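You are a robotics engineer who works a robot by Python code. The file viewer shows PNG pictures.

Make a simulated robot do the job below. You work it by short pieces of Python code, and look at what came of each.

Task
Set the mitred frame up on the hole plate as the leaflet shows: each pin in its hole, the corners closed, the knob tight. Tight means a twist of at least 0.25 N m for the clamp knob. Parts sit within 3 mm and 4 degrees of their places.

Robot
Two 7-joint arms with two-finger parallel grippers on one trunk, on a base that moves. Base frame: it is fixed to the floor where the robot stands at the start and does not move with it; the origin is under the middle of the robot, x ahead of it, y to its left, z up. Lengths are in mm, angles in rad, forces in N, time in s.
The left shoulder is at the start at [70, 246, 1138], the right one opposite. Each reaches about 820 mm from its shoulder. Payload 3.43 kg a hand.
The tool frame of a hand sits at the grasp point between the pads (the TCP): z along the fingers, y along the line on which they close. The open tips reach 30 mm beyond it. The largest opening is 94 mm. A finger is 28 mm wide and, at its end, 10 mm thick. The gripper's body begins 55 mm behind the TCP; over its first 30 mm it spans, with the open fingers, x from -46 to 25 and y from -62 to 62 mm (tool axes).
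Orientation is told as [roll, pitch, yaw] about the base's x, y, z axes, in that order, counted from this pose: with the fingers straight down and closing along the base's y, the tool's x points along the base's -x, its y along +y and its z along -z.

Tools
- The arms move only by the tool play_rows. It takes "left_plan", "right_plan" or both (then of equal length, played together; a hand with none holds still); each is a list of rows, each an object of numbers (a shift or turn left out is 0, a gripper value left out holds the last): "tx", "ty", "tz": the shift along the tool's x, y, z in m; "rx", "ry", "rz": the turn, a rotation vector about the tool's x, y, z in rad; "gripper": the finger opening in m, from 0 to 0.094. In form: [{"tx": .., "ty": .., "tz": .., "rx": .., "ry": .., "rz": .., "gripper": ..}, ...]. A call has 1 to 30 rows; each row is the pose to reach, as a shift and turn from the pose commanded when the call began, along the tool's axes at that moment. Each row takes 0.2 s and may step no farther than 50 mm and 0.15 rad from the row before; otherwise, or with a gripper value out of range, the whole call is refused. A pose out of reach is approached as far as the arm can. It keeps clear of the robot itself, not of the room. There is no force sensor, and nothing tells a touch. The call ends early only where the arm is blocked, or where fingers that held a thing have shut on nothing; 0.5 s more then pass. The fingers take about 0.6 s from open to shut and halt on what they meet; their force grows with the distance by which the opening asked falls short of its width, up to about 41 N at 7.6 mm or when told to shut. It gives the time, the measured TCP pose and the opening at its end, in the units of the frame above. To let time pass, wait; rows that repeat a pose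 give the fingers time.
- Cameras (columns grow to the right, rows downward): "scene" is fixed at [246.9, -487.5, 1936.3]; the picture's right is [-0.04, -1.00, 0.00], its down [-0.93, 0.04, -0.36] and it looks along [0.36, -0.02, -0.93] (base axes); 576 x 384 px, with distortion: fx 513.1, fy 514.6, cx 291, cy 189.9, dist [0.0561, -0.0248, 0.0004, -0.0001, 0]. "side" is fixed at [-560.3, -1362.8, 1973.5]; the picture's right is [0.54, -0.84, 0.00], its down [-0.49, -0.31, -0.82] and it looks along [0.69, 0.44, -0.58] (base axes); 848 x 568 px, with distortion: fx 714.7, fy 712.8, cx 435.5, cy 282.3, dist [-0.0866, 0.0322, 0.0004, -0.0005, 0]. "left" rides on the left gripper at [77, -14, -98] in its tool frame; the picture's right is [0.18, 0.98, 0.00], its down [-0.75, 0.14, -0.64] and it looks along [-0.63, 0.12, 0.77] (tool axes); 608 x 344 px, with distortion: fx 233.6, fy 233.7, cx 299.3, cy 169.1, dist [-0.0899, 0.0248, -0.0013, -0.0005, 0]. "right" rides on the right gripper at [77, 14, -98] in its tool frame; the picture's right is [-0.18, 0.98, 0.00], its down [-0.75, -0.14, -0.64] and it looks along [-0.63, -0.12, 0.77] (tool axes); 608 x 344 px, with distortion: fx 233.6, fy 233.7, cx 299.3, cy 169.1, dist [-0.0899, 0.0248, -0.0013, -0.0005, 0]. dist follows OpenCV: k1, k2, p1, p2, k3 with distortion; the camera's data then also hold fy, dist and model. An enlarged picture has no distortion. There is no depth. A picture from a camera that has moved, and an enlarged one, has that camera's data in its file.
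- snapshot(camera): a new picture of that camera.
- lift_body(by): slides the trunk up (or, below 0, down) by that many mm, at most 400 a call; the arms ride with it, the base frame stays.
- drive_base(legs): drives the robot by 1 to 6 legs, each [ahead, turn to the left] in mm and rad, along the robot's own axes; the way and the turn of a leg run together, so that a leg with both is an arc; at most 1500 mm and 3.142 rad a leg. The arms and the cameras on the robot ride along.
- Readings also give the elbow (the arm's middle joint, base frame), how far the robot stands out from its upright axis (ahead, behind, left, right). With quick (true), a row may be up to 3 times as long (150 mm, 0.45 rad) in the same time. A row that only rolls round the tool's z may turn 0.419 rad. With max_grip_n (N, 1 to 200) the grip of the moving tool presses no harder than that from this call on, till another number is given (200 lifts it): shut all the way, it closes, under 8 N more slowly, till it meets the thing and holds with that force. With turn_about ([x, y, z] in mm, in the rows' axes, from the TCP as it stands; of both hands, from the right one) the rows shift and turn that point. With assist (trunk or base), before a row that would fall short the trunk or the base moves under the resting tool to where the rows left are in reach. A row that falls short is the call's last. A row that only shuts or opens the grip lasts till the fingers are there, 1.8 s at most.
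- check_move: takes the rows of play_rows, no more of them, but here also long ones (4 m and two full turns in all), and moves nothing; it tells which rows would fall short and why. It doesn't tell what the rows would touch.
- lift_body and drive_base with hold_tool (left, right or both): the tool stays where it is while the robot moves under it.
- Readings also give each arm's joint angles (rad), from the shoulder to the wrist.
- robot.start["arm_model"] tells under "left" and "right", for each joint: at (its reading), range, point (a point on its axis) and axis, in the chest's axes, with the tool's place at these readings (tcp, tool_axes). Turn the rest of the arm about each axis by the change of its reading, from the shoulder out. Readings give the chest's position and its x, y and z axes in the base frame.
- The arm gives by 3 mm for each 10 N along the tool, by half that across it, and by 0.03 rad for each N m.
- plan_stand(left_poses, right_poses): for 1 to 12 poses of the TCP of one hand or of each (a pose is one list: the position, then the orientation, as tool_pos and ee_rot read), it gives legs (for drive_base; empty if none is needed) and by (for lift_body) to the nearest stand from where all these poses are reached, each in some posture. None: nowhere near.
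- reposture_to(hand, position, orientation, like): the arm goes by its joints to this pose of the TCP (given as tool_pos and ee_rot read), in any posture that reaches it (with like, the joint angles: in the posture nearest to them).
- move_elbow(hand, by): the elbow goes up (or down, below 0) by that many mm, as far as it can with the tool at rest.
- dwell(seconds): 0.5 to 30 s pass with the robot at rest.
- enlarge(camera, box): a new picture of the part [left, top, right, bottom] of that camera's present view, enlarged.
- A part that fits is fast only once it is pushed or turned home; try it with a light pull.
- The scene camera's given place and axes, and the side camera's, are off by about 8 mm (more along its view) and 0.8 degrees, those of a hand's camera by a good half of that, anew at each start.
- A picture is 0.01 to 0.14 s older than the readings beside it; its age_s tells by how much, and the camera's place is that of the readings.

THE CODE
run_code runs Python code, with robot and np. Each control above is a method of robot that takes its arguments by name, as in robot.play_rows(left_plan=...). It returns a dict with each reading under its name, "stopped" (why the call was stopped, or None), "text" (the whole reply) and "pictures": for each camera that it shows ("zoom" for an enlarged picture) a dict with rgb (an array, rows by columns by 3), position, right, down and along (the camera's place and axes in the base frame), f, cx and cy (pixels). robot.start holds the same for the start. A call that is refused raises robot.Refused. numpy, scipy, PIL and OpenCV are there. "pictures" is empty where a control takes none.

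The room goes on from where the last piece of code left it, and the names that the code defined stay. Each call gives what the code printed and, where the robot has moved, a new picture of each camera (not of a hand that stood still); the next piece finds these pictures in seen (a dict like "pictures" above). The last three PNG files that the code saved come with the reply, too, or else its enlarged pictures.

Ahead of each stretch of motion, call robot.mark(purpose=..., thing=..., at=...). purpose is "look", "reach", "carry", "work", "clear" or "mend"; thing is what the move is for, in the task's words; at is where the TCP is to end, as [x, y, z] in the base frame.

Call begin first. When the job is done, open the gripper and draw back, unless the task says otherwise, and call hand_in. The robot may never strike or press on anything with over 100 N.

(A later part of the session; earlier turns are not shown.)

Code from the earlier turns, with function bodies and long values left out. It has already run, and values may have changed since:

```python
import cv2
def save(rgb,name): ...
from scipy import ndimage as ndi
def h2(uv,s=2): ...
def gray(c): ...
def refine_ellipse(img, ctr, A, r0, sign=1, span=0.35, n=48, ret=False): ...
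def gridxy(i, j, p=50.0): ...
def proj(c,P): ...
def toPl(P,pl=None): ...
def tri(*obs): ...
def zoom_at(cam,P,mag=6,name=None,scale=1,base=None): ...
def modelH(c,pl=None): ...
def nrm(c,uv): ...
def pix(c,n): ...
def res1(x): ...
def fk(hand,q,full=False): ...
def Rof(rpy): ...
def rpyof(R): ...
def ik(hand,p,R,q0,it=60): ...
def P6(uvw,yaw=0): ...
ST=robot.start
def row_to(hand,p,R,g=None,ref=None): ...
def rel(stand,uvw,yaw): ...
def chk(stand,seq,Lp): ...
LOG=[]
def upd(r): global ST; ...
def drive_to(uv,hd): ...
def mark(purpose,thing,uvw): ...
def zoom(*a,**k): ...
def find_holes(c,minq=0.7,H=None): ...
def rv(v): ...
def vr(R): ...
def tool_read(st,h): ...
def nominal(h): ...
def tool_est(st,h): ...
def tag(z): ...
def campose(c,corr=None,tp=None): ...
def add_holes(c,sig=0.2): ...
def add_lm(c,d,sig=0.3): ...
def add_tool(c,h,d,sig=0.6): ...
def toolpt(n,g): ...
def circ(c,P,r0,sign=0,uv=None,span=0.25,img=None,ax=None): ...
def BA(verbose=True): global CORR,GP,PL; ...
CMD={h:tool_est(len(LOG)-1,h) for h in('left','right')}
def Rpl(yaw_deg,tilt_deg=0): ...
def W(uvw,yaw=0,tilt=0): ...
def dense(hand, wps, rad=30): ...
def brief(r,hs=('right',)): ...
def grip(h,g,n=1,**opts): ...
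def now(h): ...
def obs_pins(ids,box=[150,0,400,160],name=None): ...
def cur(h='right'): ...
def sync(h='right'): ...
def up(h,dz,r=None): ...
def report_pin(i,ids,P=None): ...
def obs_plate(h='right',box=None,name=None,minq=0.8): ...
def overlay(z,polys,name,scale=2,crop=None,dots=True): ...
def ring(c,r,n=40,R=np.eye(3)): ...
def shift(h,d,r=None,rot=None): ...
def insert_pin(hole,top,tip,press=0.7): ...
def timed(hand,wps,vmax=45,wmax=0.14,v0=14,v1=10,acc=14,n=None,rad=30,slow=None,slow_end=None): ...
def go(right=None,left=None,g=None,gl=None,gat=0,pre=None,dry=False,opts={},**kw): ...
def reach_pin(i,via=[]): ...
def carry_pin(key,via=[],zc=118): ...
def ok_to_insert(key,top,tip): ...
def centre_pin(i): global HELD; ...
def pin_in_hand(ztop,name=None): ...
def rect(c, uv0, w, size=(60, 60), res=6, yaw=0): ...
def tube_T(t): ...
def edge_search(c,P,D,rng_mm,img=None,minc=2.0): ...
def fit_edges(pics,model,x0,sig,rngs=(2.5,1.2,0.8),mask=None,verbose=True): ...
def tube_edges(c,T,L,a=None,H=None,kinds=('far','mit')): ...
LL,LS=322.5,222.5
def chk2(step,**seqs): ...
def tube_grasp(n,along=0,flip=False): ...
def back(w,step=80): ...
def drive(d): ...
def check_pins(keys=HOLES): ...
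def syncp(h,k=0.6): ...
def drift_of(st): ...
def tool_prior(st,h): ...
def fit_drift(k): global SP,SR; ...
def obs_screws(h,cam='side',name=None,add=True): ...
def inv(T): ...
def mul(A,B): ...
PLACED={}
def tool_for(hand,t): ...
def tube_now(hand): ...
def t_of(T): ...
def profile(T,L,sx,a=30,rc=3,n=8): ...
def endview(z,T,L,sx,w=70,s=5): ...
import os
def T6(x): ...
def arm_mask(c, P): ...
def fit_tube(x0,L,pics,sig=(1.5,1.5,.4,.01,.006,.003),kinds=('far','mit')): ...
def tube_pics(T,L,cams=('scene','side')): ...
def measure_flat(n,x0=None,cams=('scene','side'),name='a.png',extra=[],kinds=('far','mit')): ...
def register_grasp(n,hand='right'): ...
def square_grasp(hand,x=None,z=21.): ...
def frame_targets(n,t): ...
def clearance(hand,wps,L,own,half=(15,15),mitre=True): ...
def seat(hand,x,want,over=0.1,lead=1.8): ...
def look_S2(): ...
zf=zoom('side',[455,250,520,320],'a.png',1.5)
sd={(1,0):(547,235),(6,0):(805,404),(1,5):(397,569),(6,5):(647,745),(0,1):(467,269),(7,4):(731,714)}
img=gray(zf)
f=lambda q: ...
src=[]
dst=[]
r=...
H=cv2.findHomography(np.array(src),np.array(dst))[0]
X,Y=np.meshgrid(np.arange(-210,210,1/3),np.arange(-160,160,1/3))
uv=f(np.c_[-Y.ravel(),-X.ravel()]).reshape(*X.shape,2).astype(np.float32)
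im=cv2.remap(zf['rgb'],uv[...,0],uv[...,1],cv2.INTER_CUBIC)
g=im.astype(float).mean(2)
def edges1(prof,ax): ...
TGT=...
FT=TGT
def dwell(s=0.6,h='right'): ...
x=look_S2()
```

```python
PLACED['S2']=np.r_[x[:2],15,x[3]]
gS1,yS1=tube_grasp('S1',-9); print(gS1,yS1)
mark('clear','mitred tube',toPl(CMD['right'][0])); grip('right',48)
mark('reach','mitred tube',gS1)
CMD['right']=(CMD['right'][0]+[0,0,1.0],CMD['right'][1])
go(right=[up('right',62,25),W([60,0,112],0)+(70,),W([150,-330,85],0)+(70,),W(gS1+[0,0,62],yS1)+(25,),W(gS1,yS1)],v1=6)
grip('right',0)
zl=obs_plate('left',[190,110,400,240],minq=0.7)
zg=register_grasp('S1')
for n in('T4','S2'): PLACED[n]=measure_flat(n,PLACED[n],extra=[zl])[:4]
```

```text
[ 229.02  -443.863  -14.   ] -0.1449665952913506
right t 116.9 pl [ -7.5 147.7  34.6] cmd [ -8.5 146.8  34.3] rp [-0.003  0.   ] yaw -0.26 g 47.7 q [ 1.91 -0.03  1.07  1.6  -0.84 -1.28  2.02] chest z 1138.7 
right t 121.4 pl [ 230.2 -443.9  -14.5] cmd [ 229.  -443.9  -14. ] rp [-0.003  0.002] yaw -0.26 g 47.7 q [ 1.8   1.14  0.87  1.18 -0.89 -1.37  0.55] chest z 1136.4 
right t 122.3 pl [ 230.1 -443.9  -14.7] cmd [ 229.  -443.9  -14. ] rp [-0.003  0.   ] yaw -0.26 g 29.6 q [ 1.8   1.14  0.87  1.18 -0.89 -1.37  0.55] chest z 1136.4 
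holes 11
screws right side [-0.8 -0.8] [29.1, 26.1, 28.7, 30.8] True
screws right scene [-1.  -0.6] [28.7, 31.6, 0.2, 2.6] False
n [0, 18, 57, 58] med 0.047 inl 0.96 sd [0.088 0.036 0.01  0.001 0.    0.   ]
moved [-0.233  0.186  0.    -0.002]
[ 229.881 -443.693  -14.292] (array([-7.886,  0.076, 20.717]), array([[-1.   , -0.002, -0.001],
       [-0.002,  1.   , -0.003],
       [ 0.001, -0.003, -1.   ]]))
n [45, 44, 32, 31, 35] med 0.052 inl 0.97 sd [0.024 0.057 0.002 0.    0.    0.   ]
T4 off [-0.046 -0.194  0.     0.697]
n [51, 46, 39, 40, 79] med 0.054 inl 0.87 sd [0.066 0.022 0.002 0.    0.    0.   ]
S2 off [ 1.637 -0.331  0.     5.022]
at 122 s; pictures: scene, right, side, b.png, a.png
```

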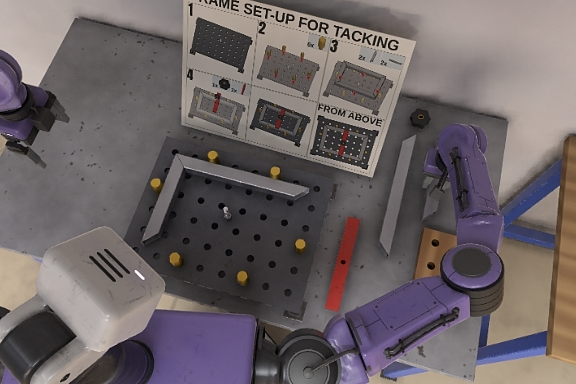

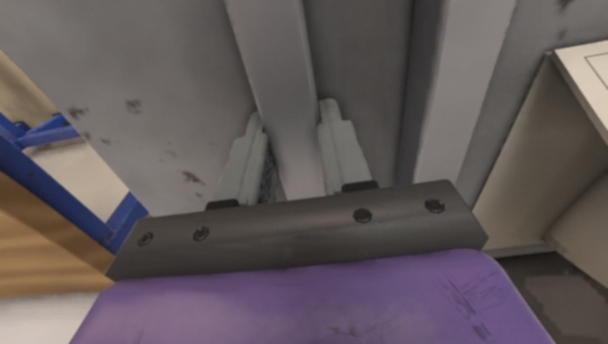

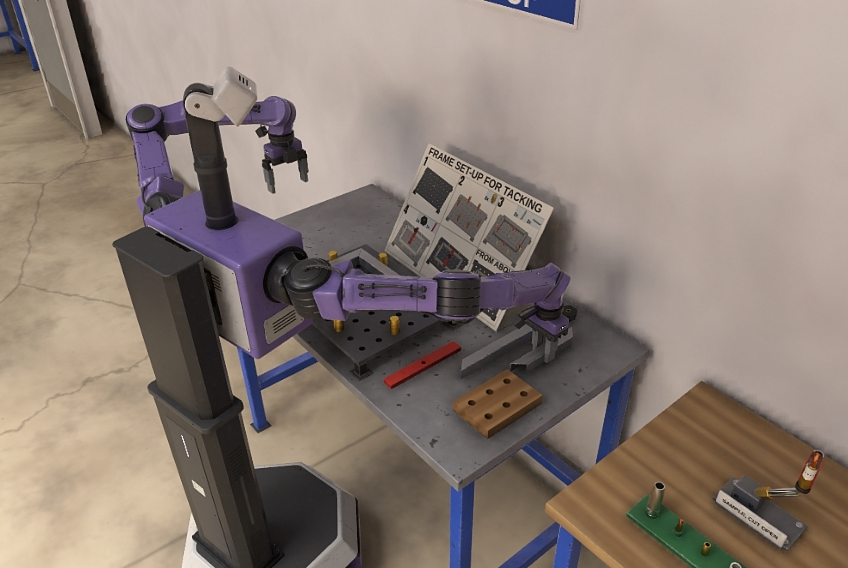

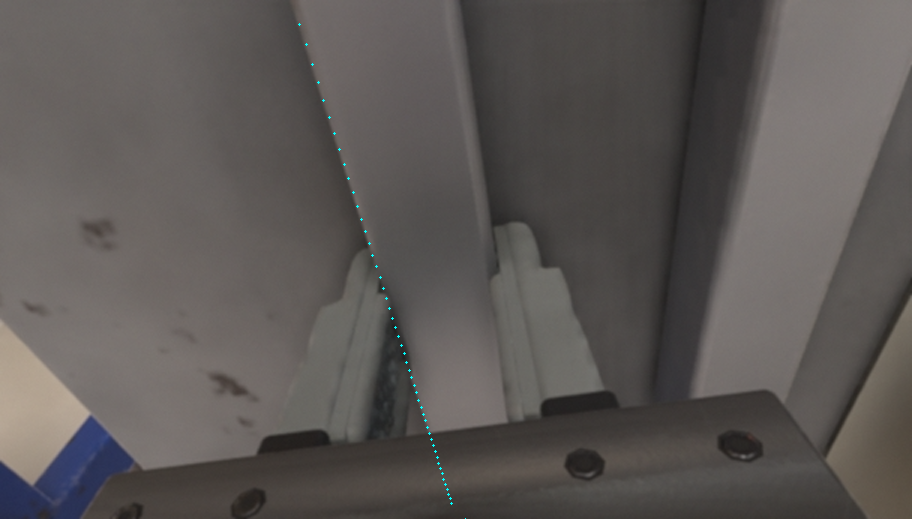

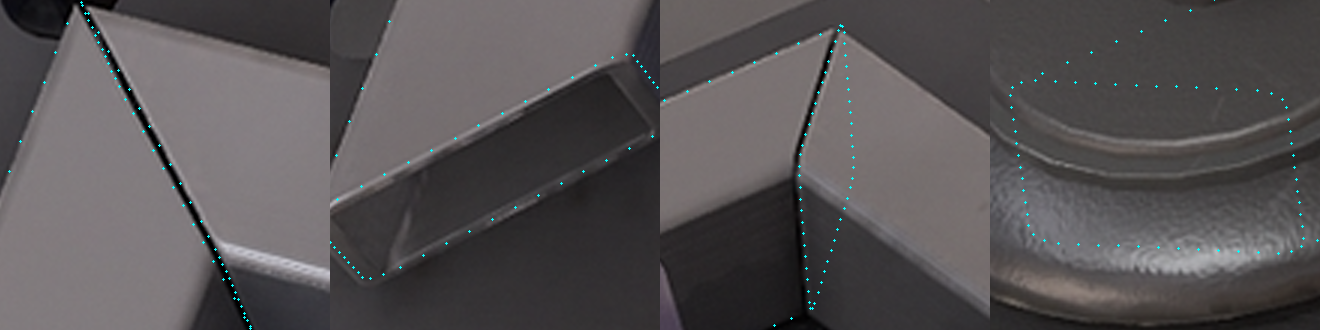

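```python
_te=tube_edges
def tube_edges(c,T,L,a=None,H=None,kinds=('far','mit')):
    P,D,K=_te(c,T,L,a,H,kinds); inward=np.cross(T[1][:,2],D); s=np.sign(((T[0]-P)*inward).sum(1)); return P,D*s[:,None],K
def edge_search(c,P,D,rng_mm,img=None,minc=2.0):
    img=c.get('img',gray(c)) if img is None else img
    a=proj(c,P); b=proj(c,P+D); t=b-a; t/=np.linalg.norm(t,axis=1)[:,None]; n=np.c_[-t[:,1],t[:,0]]
    n*=np.sign(((proj(c,P+np.cross([0,0,1.],D))-a)*n).sum(1))[:,None]   # toward the bright top face
    o,R=campose(c); dep=(P-o)@R[:,2]; sc=c['f']/np.abs(dep); s=np.linspace(-1,1,41)[None]*np.maximum(rng_mm*sc,1.5)[:,None]
    Q=a[:,None]+s[...,None]*n[:,None]
    ok=(Q[...,0].min(1)>1)&(Q[...,1].min(1)>1)&(Q[...,0].max(1)<img.shape[1]-2)&(Q[...,1].max(1)<img.shape[0]-2)&(dep>20)
    f=lambda Q:ndi.map_coordinates(img,[Q[...,1],Q[...,0]],order=1)
    g=sum(f(Q+.7*n[:,None]+k*t[:,None])-f(Q-.7*n[:,None]+k*t[:,None]) for k in(-1.5,0,1.5))/3
    k=g.argmax(1); mx=g.max(1); w=np.clip(g-.6*mx[:,None],0,None)*(np.abs(s-s[np.arange(len(k)),k][:,None])<2)
    off=(w*s).sum(1)/(w.sum(1)+1e-9); ok&=(mx>minc)&(k>0)&(k<40)
    return a+off[:,None]*n,n,sc,ok
def fit_tube(x0,L,pics,sig=(1.5,1.5,.4,.01,.006,.003),kinds=('far','mit'),rngs=(1.5,1.0,0.7)):
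    return fit_edges(pics,lambda c,x:tube_edges(c,T6(x),L,kinds=kinds),x0,np.array(sig),mask=arm_mask,rngs=rngs)
PLACED['S2'][0]=0.7
for n in('T4','S2'): PLACED[n]=measure_flat(n,PLACED[n],extra=[zl])[:4]
square_grasp('right',-8.0)
wp=[up('right',42,25),W([85,-400,90],35)+(60,),W([20,-260,102],110)+(60,),tool_for('right',FT['S1']+[-8,2.5,66,0])+(20,),tool_for('right',FT['S1']+[-8,2.5,7,0])]
clearance('right',wp,LS,'S1')
for kw in [dict(v0=6,acc=10,v1=5,slow_end=(40,7),wmax=.147)]:
    print(len(timed('right',wp,**kw)))
print(robot.check_move(right_plan=[row_to('right',*w[:2]) for w in wp])['text'])
```

```text
n [45, 43, 31, 31, 35] med 0.037 inl 0.98 sd [0.023 0.052 0.002 0.    0.    0.   ]
T4 off [-0.014 -0.346 -0.     0.836]
n [51, 46, 40, 40, 79] med 0.063 inl 0.97 sd [0.062 0.02  0.002 0.    0.    0.   ]
S2 off [ 0.573 -0.309  0.     4.96 ]
{'R': (3.0, 0.82), 'plate': (7.0, 1.0), 'block': (15.6, 0.16), 'knob': (32.0, 0.14), 'Ltube': (35.7, 0.22), 'T4tube': (4.8, 1.0)}
33
right hand would fall short: row 4, 5 (row 4: the arm would meet the robot's body; short by 4.0 mm and 0.175 rad; another posture of the arm reaches the last pose; with assist the robot looks for a place from which the rows are in reach)
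at 122 s; pictures: scene, side, a.png
```

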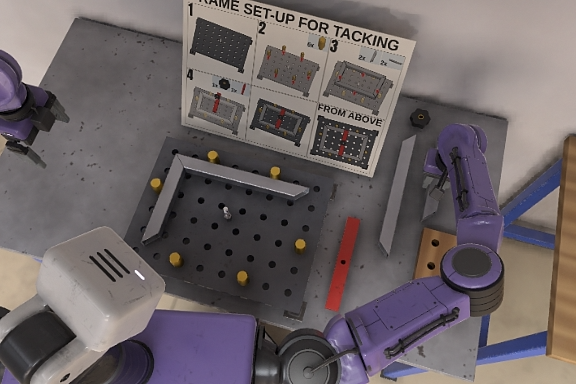

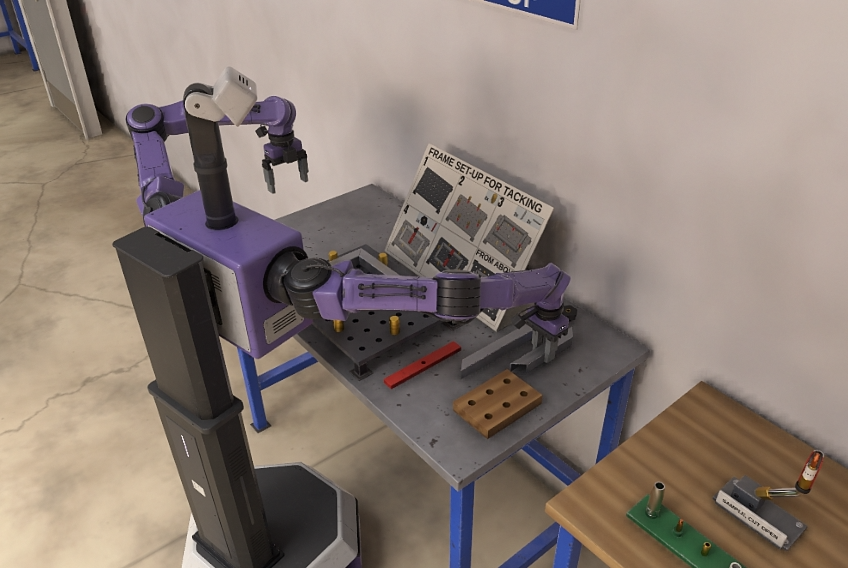

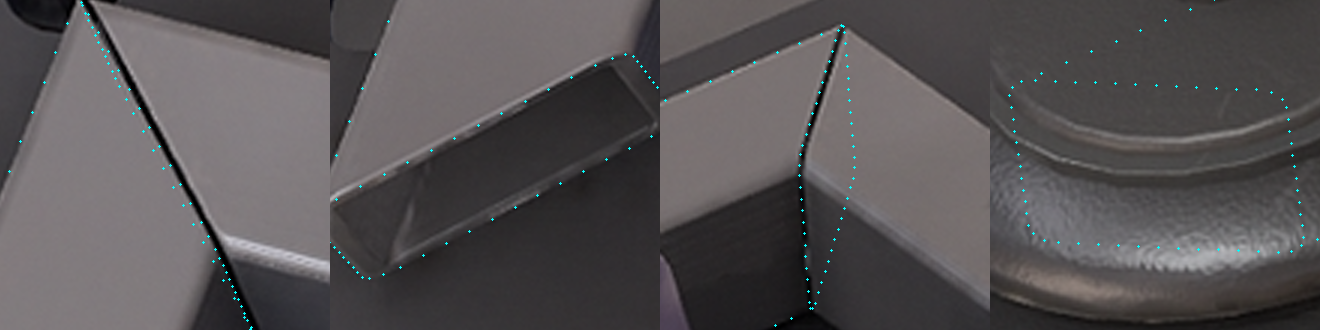

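```python
print(toPl(ST['right_elbow']))
def chkw(wp,h='right'): return robot.check_move(**{h+'_plan':[row_to(h,*w[:2]) for w in wp]})['text'][:170]
E1,E2=tool_for('right',FT['S1']+[-8,2.5,66,0])+(20,),tool_for('right',FT['S1']+[-8,2.5,7,0])
for nm,mid in [('early',[W([110,-420,90],60),W([70,-300,102],150)]),('all early',[W([110,-420,90],80),W([80,-340,102],180)]),('far',[W([110,-400,90],35),W([80,-220,102],110)]),('farther',[W([110,-400,90],35),W([90,-140,112],110)]),('neg',[W([110,-420,90],-60),W([70,-300,102],-150)])]:
    print(nm,chkw([up('right',42,25)]+mid+[E1,E2]))
for y in(0,60,120,150,165): print(y,chkw([up('right',42,25),W([85,-400,90],y/4),W([20,-260,102],y*.6),W([0,-144,102],y),W([0,-144,43],y)]))
```

```text
[ -80.934 -466.232  303.211]
early right hand would fall short: row 4, 5 (row 4: the arm would meet the robot's body; short by 5.0 mm and 0.175 rad; another posture of the arm reaches the last pose; with a
all early right hand would fall short: row 4, 5 (row 4: the arm would meet the robot's body; short by 50.0 mm and 0.0 rad; another posture of the arm reaches the last pose; with as
far right hand would fall short: row 4, 5 (row 4: the arm would meet the robot's body; short by 4.0 mm and 0.192 rad; another posture of the arm reaches the last pose; with a
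farther right hand would fall short: row 4, 5 (row 4: the arm would meet the robot's body; short by 4.0 mm and 0.209 rad; another posture of the arm reaches the last pose; with a
neg right hand would fall short: row 4, 5 (row 4: the arm would meet the robot's body; short by 31.0 mm and 0.087 rad; another posture of the arm reaches the last pose; with 
0 every row is in reach
60 every row is in reach
120 every row is in reach
150 every row is in reach
165 every row is in reach
at 122 s; pictures: scene, side
```

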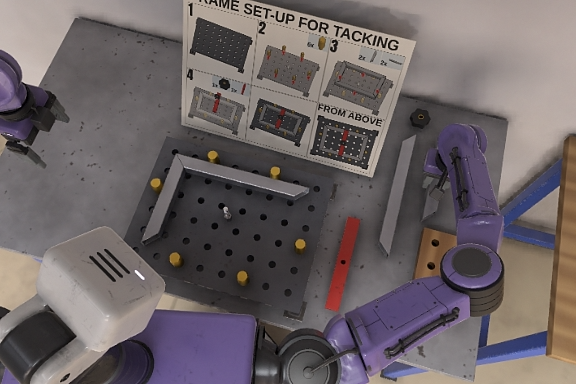

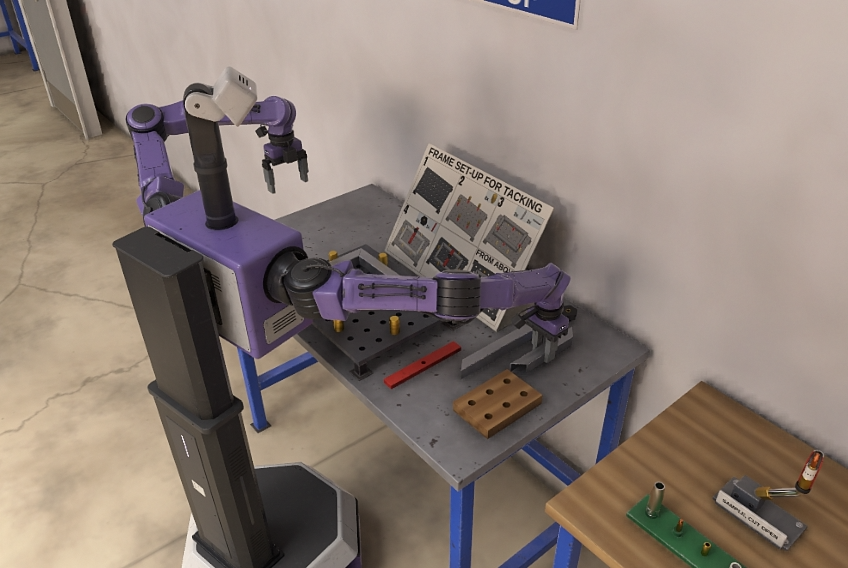

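```python
def low(wp,dz): return [(w[0]-[0,0,dz],w[1]) for w in wp]
mid=[W([85,-400,90],35),W([20,-260,102],110)]
nxt=[W([9,-146,90],180),W([181,-359,60],179),W([181,-359,-14],179),W([181,-359,40],179),W([40,-200,116],140),W([-96,0,116],90),W([-96,0,36],90)]
turn=[W([0,0,110],y) for y in(0,90,180,240,180,90,0,-60)]
for dz in(0,50,80,115):
    print(dz,'S1',chkw(low(mid+[E1,E2],dz))); print(dz,'S1+L',chkw(low(mid+[E1,E2]+nxt,dz))); print(dz,'turn',chkw(low(mid[:1]+turn,dz)))
```

```text
0 S1 right hand would fall short: row 3, 4 (row 3: the arm would meet the robot's body; short by 4.0 mm and 0.175 rad; another posture of the arm reaches the last pose; with a
0 S1+L right hand would fall short: row 3, 4, 5 (row 3: the arm would meet the robot's body; short by 4.0 mm and 0.175 rad; another posture of the arm reaches the last pose; wit
0 turn right hand would fall short: row 4, 5, 6, 7 (row 4: the arm would meet the robot's body; short by 0.0 mm and 0.873 rad; another posture of the arm reaches the last pose; 
50 S1 right hand would fall short: row 3 (row 3: the arm would meet the robot's body; short by 1.0 mm and 0.07 rad; another posture of the arm reaches the last pose; with assis
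50 S1+L right hand would fall short: row 3, 5 (row 3: the arm would meet the robot's body; short by 1.0 mm and 0.07 rad; another posture of the arm reaches the last pose; with as
50 turn right hand would fall short: row 4, 5, 6, 7 (row 4: the arm would meet the robot's body; short by 0.0 mm and 0.977 rad; another posture of the arm reaches the last pose; 
80 S1 every row is in reach
80 S1+L every row is in reach
80 turn right hand would fall short: row 4, 5, 6, 7 (row 4: the arm would meet the robot's body; short by 0.0 mm and 1.082 rad; another posture of the arm reaches the last pose; 
115 S1 every row is in reach
115 S1+L every row is in reach
115 turn right hand would fall short: row 4, 5, 6, 7 (row 4: the arm would meet the robot's body; short by 0.0 mm and 1.152 rad; another posture of the arm reaches the last pose;
at 122 s; pictures: scene, side
```

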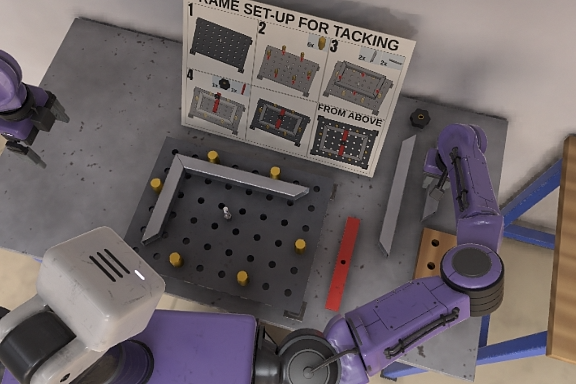

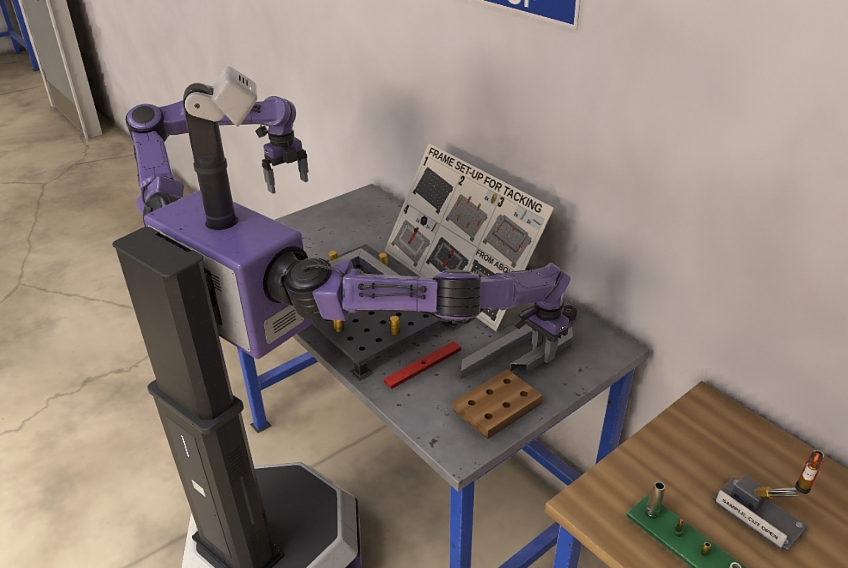

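```python
def rows_of(h,P,g=None,gat=0):
    out=[]; prev=np.zeros(3)
    for i,p in enumerate(P):
        d=row_to(h,*p[:2],g=g if i>=gat else None); r=np.array([d['rx'],d['ry'],d['rz']]); a=np.linalg.norm(r)
        if a>1e-6: r=min([r*(a+k*2*np.pi)/a for k in(-1,0,1)],key=lambda v:np.linalg.norm(v-prev))
        d.update(rx=float(r[0]),ry=float(r[1]),rz=float(r[2])); prev=r; out.append(d)
    return out
def chkw(wp,h='right'): return robot.check_move(**{h+'_plan':rows_of(h,wp)})['text'][:170]
def go(right=None,left=None,g=None,gl=None,gat=0,settle=0,dry=False,opts={},**kw):
    Wp={h:w for h,w in(('right',right),('left',left)) if w}
    n=max(len(timed(h,w,**kw)) for h,w in Wp.items()); kw=dict(kw,n=n)
    Ps={h:timed(h,w,**kw) for h,w in Wp.items()}; Ps={h:P+[P[-1]]*settle for h,P in Ps.items()}; G={'right':g,'left':gl}
    plans={h+'_plan':rows_of(h,P,G[h],gat) for h,P in Ps.items()}; n+=settle
    assert n<=30,n
    c=robot.check_move(**plans)
    if dry or 'every row is in reach' not in c['text']:
        print(n,'rows:',c['text'])
        if dry: return
        raise RuntimeError('not in reach')
    r=upd(robot.play_rows(**plans,**opts))
    for h,P in Ps.items(): CMD[h]=P[-1] if not r['stopped'] else tool_prior(len(LOG)-1,h)
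    brief(r,list(Ps))
    if r['stopped']: raise RuntimeError('stopped')
    return r
for dz in(0,):
    print(dz,'S1',chkw(low(mid+[E1,E2],dz))); print(dz,'S1+L',chkw(low(mid+[E1,E2]+nxt,dz))); print(dz,'turn',chkw(low(mid[:1]+turn,dz)))
wp=[up('right',42,25),W([85,-400,95],62)+(60,),W([20,-260,104],135)+(60,),tool_for('right',FT['S1']+[-11,5,68,0])+(20,),tool_for('right',FT['S1']+[-8,2.5,7,0])]
clearance('right',wp,LS,'S1'); kw=dict(v0=8,acc=13,v1=6,slow_end=(34,8),wmax=.149,vmax=47); go(right=wp,dry=True,**kw)
```

```text
0 S1 every row is in reach
0 S1+L every row is in reach
0 turn every row is in reach
{'R': (3.0, 0.99), 'plate': (7.0, 1.0), 'block': (14.9, 0.16), 'leaflet': (38.1, 0.32), 'knob': (31.6, 0.15), 'Ltube': (30.7, 0.21), 'T4tube': (4.8, 1.0)}
30 rows: every row is in reach
at 122 s; pictures: scene, side
```

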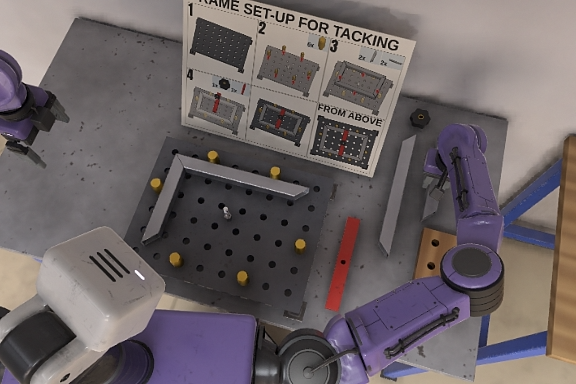

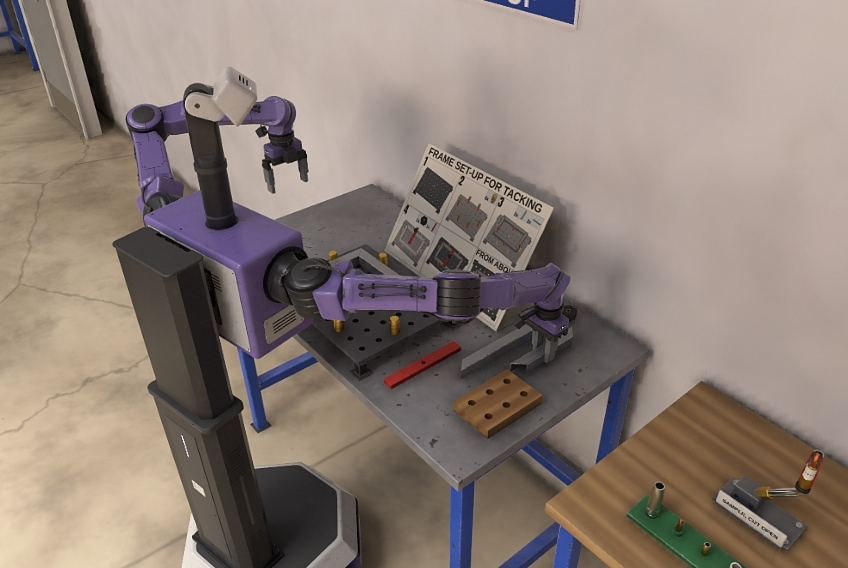

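```python
wp=[up('right',45,25),W([85,-400,95],60)+(60,),W([20,-260,104],135)+(60,),tool_for('right',FT['S1']+[-3,1.2,66,0])+(14,),tool_for('right',FT['S1']+[-3,1.2,48,0])]
clearance('right',wp,LS,'S1'); mark('carry','mitred tube',toPl(tool_for('right',FT['S1'])[0]))
go(right=wp,v0=6,acc=11,v1=5,wmax=.147,settle=1)
zr0=obs_plate('right',[0,0,608,240],minq=0.7); zl=obs_plate('left',[190,110,400,240],minq=0.7); BA(False)
T=tube_now('right'); print(t_of(T),'want',FT['S1'])
pics=tube_pics(T,LS); zr=zoom('right',[170,0,430,240])
x=fit_tube(t_of(T),LS,pics+[zr],sig=(1.5,1.5,1,.01,.01,.003)); print(x,x[3:]*1e3); T=T6(x); print(mul(inv(cur()),T))
save(np.hstack([endview(z,T,LS,s,55,3) for z,s in zip(pics,(1,-1,1,-1))]),'a.png'); os.remove('tmp.png')
```

```text
{'R': (6.2, 1.0), 'block': (16.6, 0.16), 'leaflet': (39.2, 0.32), 'knob': (31.8, 0.15), 'Ltube': (33.1, 0.21), 'T4tube': (18.0, 1.0)}
right t 128.2 pl [   5.3 -145.9   83.1] cmd [   5.  -145.8   84. ] rp [ 0.006 -0.003] yaw 179.87 g 29.6 q [ 2.06  1.11  1.01  2.36 -1.02 -1.61 -1.27] chest z 1138.4 
holes 5
holes 12
[  -3.884 -145.268   61.828   -1.572    0.003    0.005] want [   0.    -147.      15.      -1.571]
n [35, 5, 13, 13, 25] med 0.031 inl 1.0 sd [0.163 0.123 0.527 0.002 0.006 0.003]
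[  -4.124 -145.273   62.166   -1.57     0.007    0.005] [-1570.18      7.052     5.359]
(array([-8.241,  0.007, 20.663]), array([[-1.   ,  0.001,  0.004],
       [ 0.001,  1.   , -0.   ],
       [-0.004, -0.   , -1.   ]]))
at 128 s; pictures: scene, right, side, a.png
```

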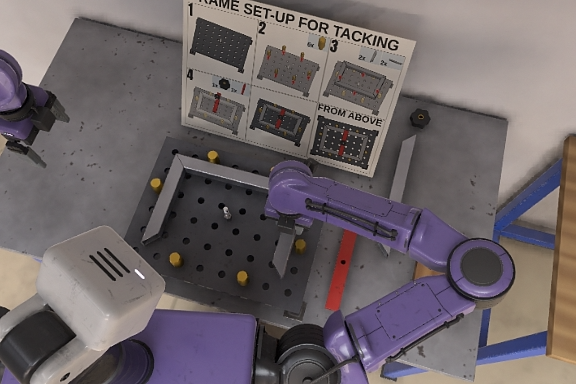

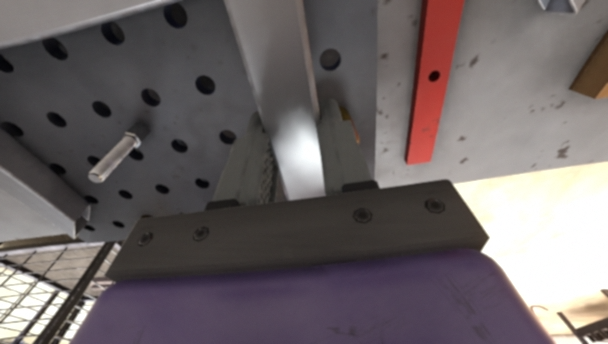

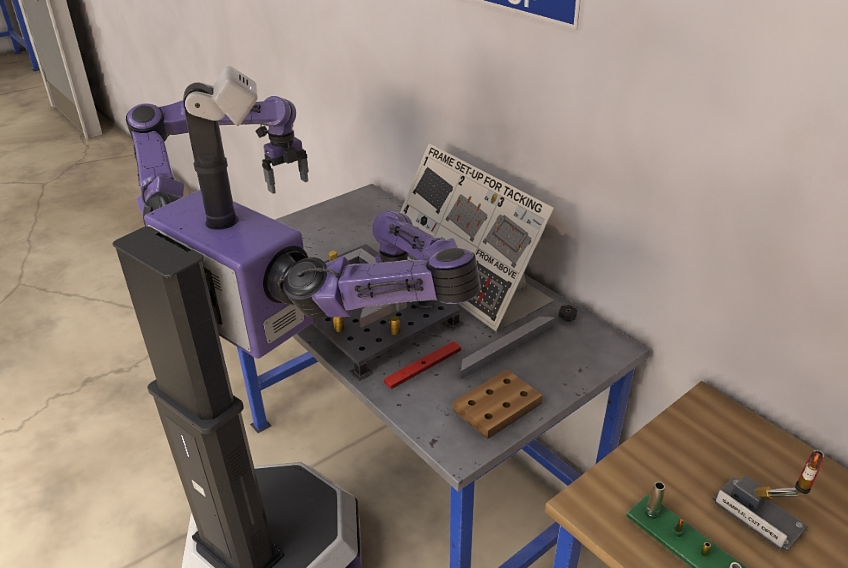

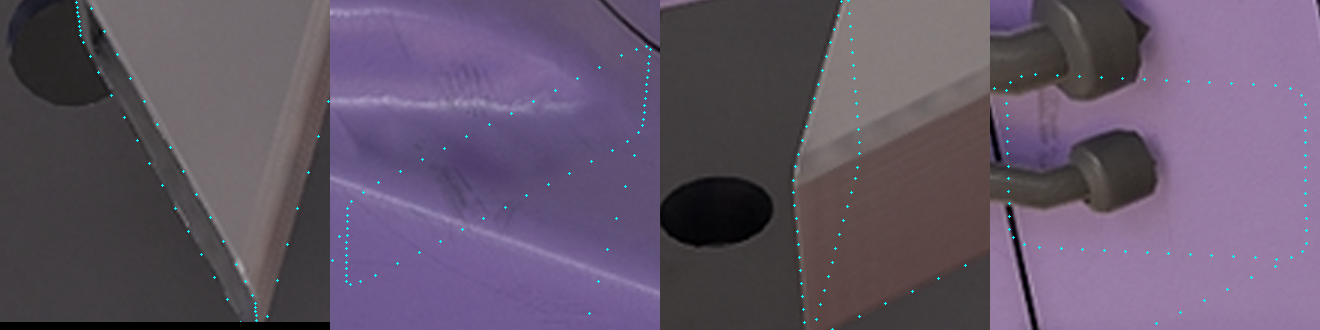

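```python
def rel_to(x,tg,rot,r=None): return shift('right',np.array(tg)-x[:3],r,rot=rot)
rot=[.003,-.003,0]
go(right=[rel_to(x,[-2,-145.9,54],rot,3),rel_to(x,[-1.6,-146.1,21],rot,2),rel_to(x,[0.3,-146.8,16.8],rot,.8),rel_to(x,[0.3,-146.8,14.8],rot)],vmax=8,v0=3,v1=1,acc=3,slow_end=(5,1.6),settle=3)
def look_held(n,L,extra=[]):
    obs_plate('right',[0,0,608,240],minq=0.7); obs_plate('right',[90,0,520,240],minq=0.7); BA(False)
    T=tube_now('right'); print(t_of(T)); pics=tube_pics(T,L); zr=zoom('right',[170,0,430,240])
    x=fit_tube(t_of(T),L,pics+[zr]+extra,sig=(1.5,1.5,.5,.01,.005,.003)); print(x,x[3:]*1e3,'off',x[:3]-TGT[n][:3],1e3*((x[3]-TGT[n][3]+np.pi)%(2*np.pi)-np.pi)); T=T6(x)
    save(np.hstack([endview(z,T,L,s,55,3) for z,s in zip(pics,(1,-1,1,-1))]),'a.png'); os.remove('tmp.png'); return x
x=look_held('S1',LS)
```

```text
right t 131.0 pl [  10.3 -147.8   36. ] cmd [   9.4 -147.3   36.7] rp [-0.004  0.002] yaw 179.81 g 29.6 q [ 1.96  1.09  0.96  2.32 -1.2  -1.49 -1.31] chest z 1138.4 
holes 5
holes 4
[   1.013 -147.246   14.595   -1.572   -0.      -0.005]
n [35, 6, 41, 40, 25] med 0.026 inl 0.99 sd [0.083 0.059 0.113 0.001 0.002 0.003]
[   0.739 -147.286   15.117   -1.571   -0.001   -0.005] [-1570.596    -0.778    -4.794] off [ 0.739 -0.286  0.117] 0.20043490891286098
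at 131 s; pictures: scene, right, side, a.png
```

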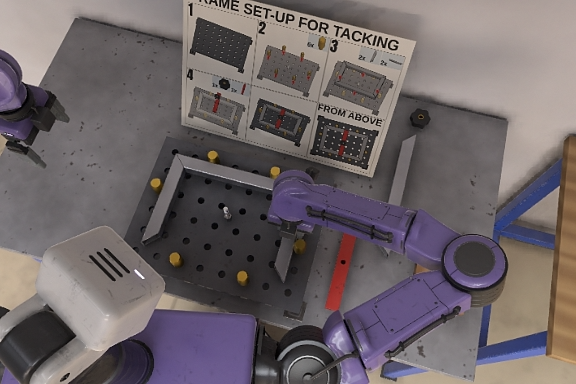

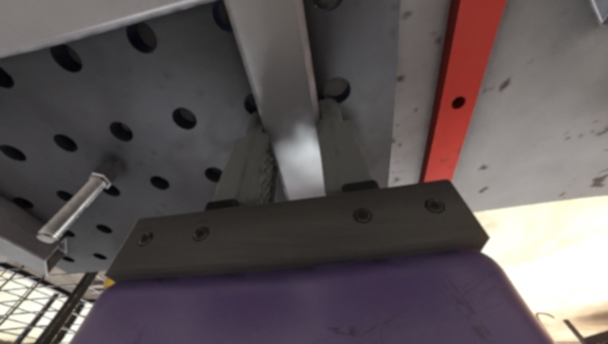

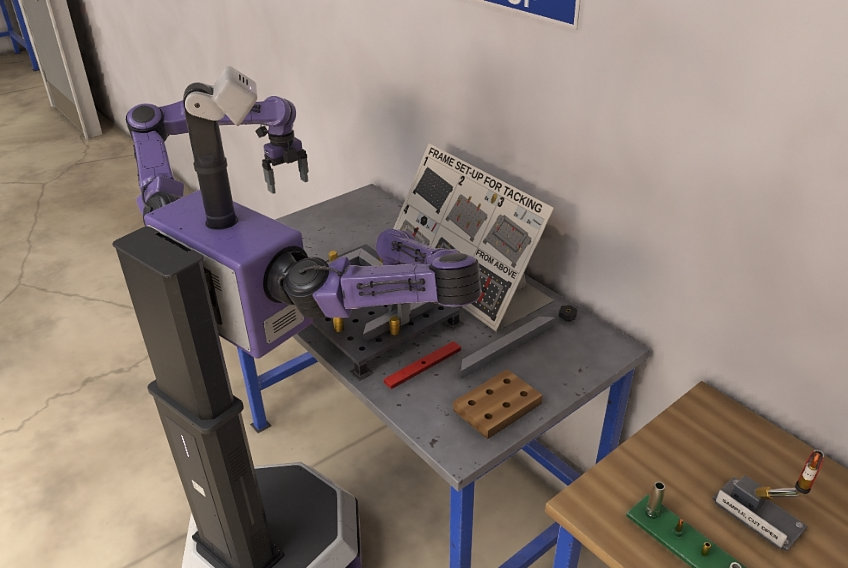

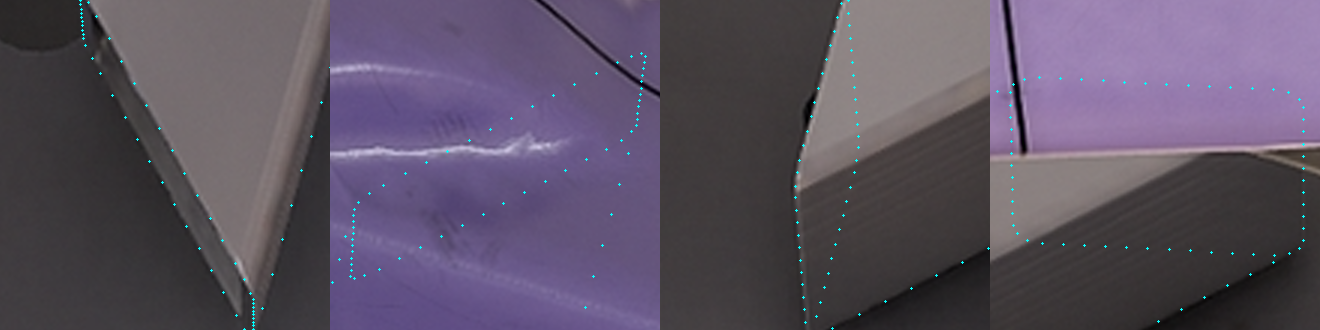

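```python
PLACED['S1']=np.r_[x[:2],15,x[3]]
gL,yL=tube_grasp('L',0,True); print(gL,yL)
mark('clear','mitred tube',toPl(CMD['right'][0])); grip('right',48)
mark('reach','mitred tube',gL)
go(right=[up('right',58,20),W(gL+[0,0,78],yL)+(30,),W(gL,yL)],v1=6)
grip('right',0)
zl=obs_plate('left',[190,110,400,240],minq=0.7); obs_plate('right',[0,0,608,240],minq=0.7)
zg=register_grasp('L')
for n in('T4','S1'): PLACED[n]=measure_flat(n,PLACED[n],extra=[zl])[:4]
```

```text
[ 181.02  -359.455  -14.   ] 179.27353586611258
right t 131.6 pl [  10.4 -147.7   36. ] cmd [   9.4 -147.3   36.7] rp [-0.004  0.002] yaw 179.81 g 47.6 q [ 1.96  1.09  0.96  2.32 -1.2  -1.48 -1.32] chest z 1138.4 
right t 134.5 pl [ 181.5 -360.1  -14.4] cmd [ 181.  -359.5  -14. ] rp [-0.002  0.002] yaw 179.35 g 47.6 q [ 1.8   1.25  0.96  1.58 -1.1  -1.4  -2.23] chest z 1139.2 
right t 135.0 pl [ 181.2 -359.8  -14.4] cmd [ 181.  -359.5  -14. ] rp [-0.002  0.002] yaw 179.35 g 29.8 q [ 1.8   1.25  0.96  1.59 -1.1  -1.4  -2.23] chest z 1139.2 
holes 12
holes 0
screws face away
screws face away
n [38, 0, 59, 61] med 0.035 inl 0.98 sd [0.064 0.031 0.01  0.    0.    0.   ]
moved [ 0.038 -0.081  0.001 -0.   ]
[ 180.588 -359.184  -14.668] (array([ 0.453,  0.388, 20.331]), array([[-1.   , -0.004,  0.001],
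       [-0.004,  1.   , -0.002],
       [-0.001, -0.002, -1.   ]]))
n [45, 44, 36, 36, 35] med 0.038 inl 0.98 sd [0.023 0.052 0.002 0.    0.    0.   ]
T4 off [-0.017 -0.354 -0.     0.821]
n [48, 53, 18, 18, 0] med 0.019 inl 1.0 sd [0.07  0.022 0.002 0.001 0.    0.   ]
S1 off [ 0.788 -0.368 -0.    -0.788]
at 135 s; pictures: scene, right, side, b.png, a.png
```

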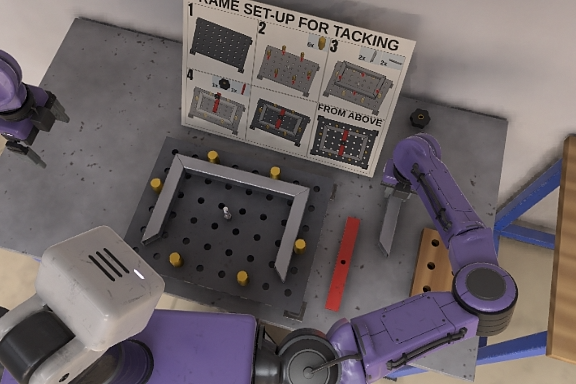

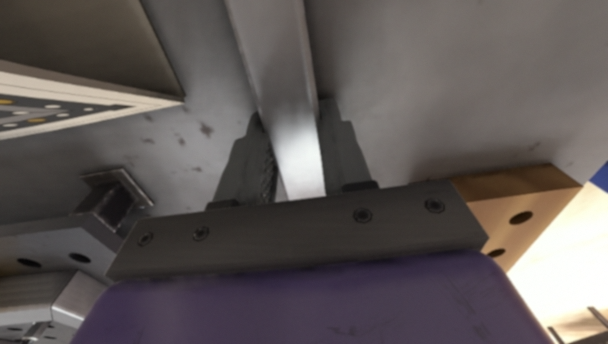

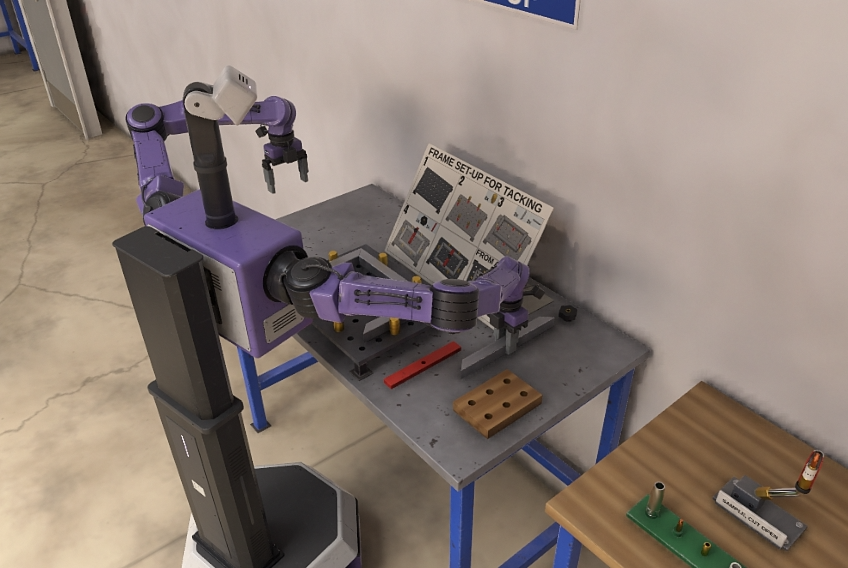

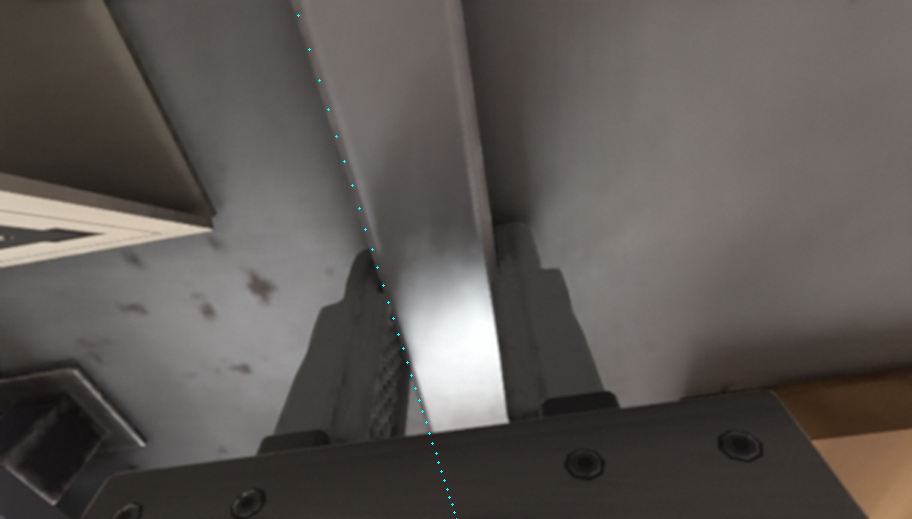

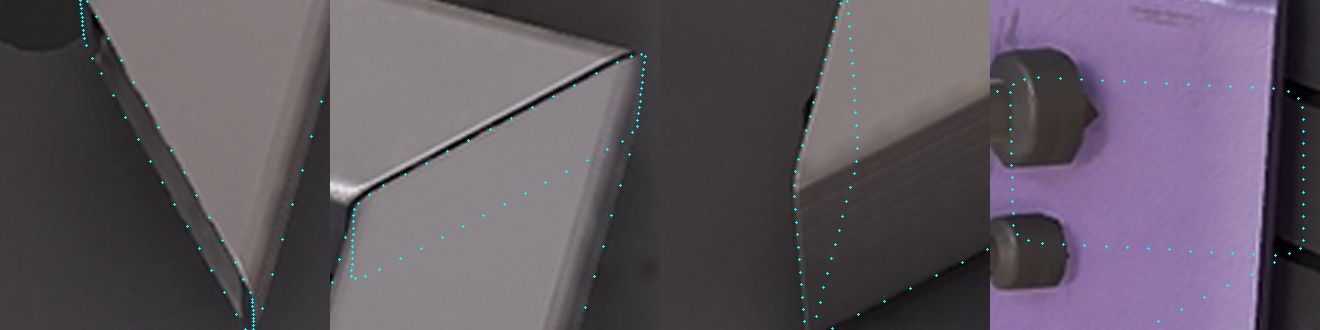

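```python
square_grasp('right',0.3,20.5)
wp=[up('right',45,25),W([60,-300,108],165)+(60,),W([-45,-110,118],110)+(50,),tool_for('right',TGT['L']+[0.5,-.65,70,0])+(15,),tool_for('right',TGT['L']+[0.5,-.65,48,0])]
assert clearance('right',wp,LL,'L')>5
mark('carry','mitred tube',toPl(tool_for('right',TGT['L'])[0]))
go(right=wp,v0=6,acc=11,v1=5,wmax=.14,settle=1)
x=look_held('L',LL)
```

```text
{'NL': (6.1, 1.0), 'NR': (6.1, 1.0), 'R': (32.9, 0.39), 'leaflet': (30.6, 0.3), 'knob': (25.6, 0.0), 'S1tube': (18.0, 1.0), 'S2tube': (18.0, 1.0)}
right t 139.3 pl [-94.9   0.4  82.7] cmd [-96.5  -0.4  83.5] rp [-0.    -0.004] yaw 90.03 g 29.8 q [ 2.1   0.44  1.12  2.33 -0.97 -1.3   0.73] chest z 1138.0 
holes 3
holes 4
[-96.336   0.299  62.655  -3.14    0.004  -0.   ]
n [19, 23, 27, 27, 14] med 0.081 inl 0.85 sd [0.112 0.156 0.258 0.001 0.002 0.005]
[-96.181  -0.48   62.788  -3.139   0.006  -0.002] [-3139.142     6.212    -2.016] off [ 0.819 -0.48  47.788] 2.450423488736142
at 139 s; pictures: scene, right, side, a.png
```

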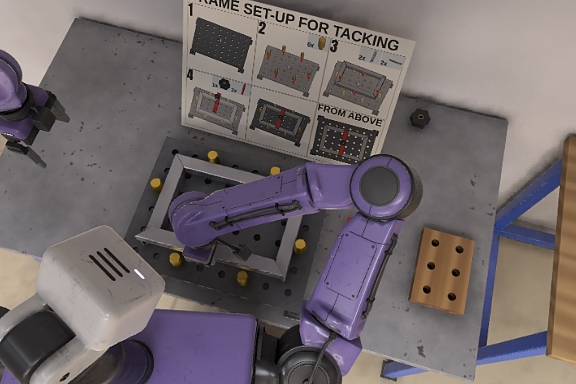

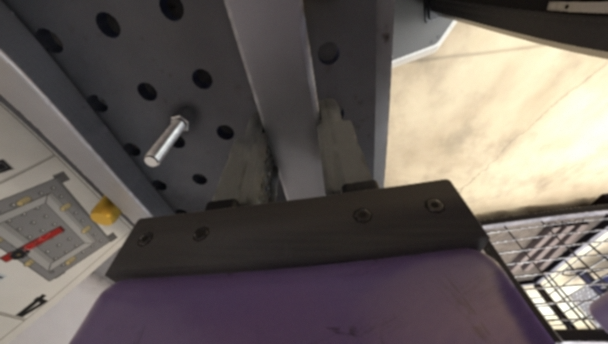

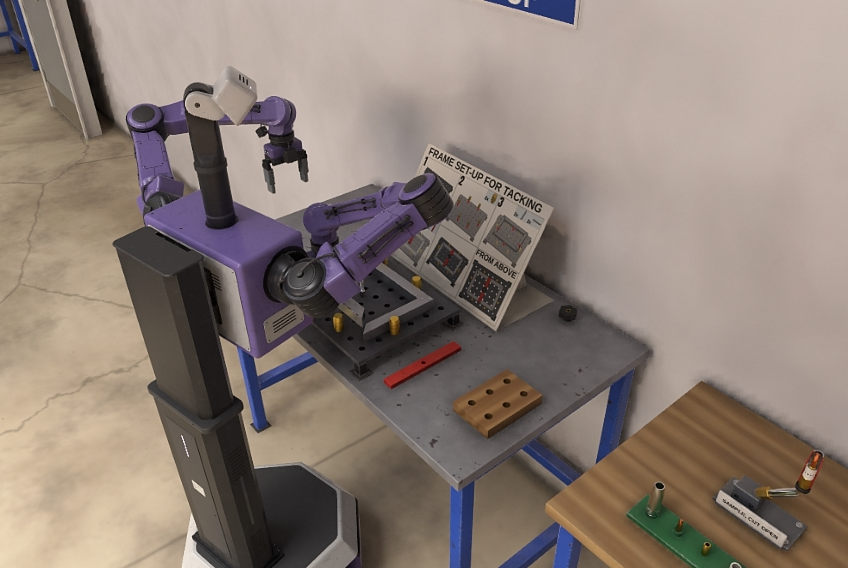

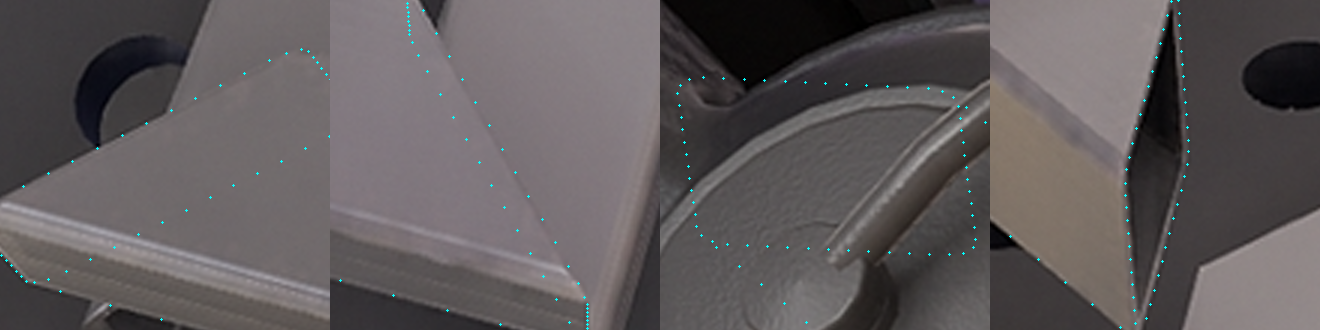

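```python
x[:2]=[-96.3,-0.1]; rot=[-.003,0,-.002]
go(right=[rel_to(x,[-96.7,-.65,58],rot,2),rel_to(x,[-96.7,-.65,41],rot)],vmax=6,v0=3,v1=2,acc=3,settle=1)
zl=obs_plate('left',[190,110,400,240],minq=0.7); x=look_held('L',LL,[zl])
```

```text
right t 140.9 pl [-96.   -1.1  61.5] cmd [-96.9  -0.9  61.7] rp [-0.003  0.006] yaw 90.03 g 29.8 q [ 2.05  0.42  1.09  2.33 -1.06 -1.28  0.75] chest z 1137.9 
holes 12
holes 5
holes 4
[-97.099  -0.933  40.55   -3.14   -0.004  -0.003]
n [22, 23, 31, 31, 23, 11] med 0.086 inl 0.97 sd [0.106 0.12  0.106 0.001 0.001 0.009]
[-96.586  -1.75   40.997  -3.138   0.003  -0.047] [-3138.242     3.149   -46.915] off [ 0.414 -1.75  25.997] 3.35035591120203
at 141 s; pictures: scene, right, side, a.png
```

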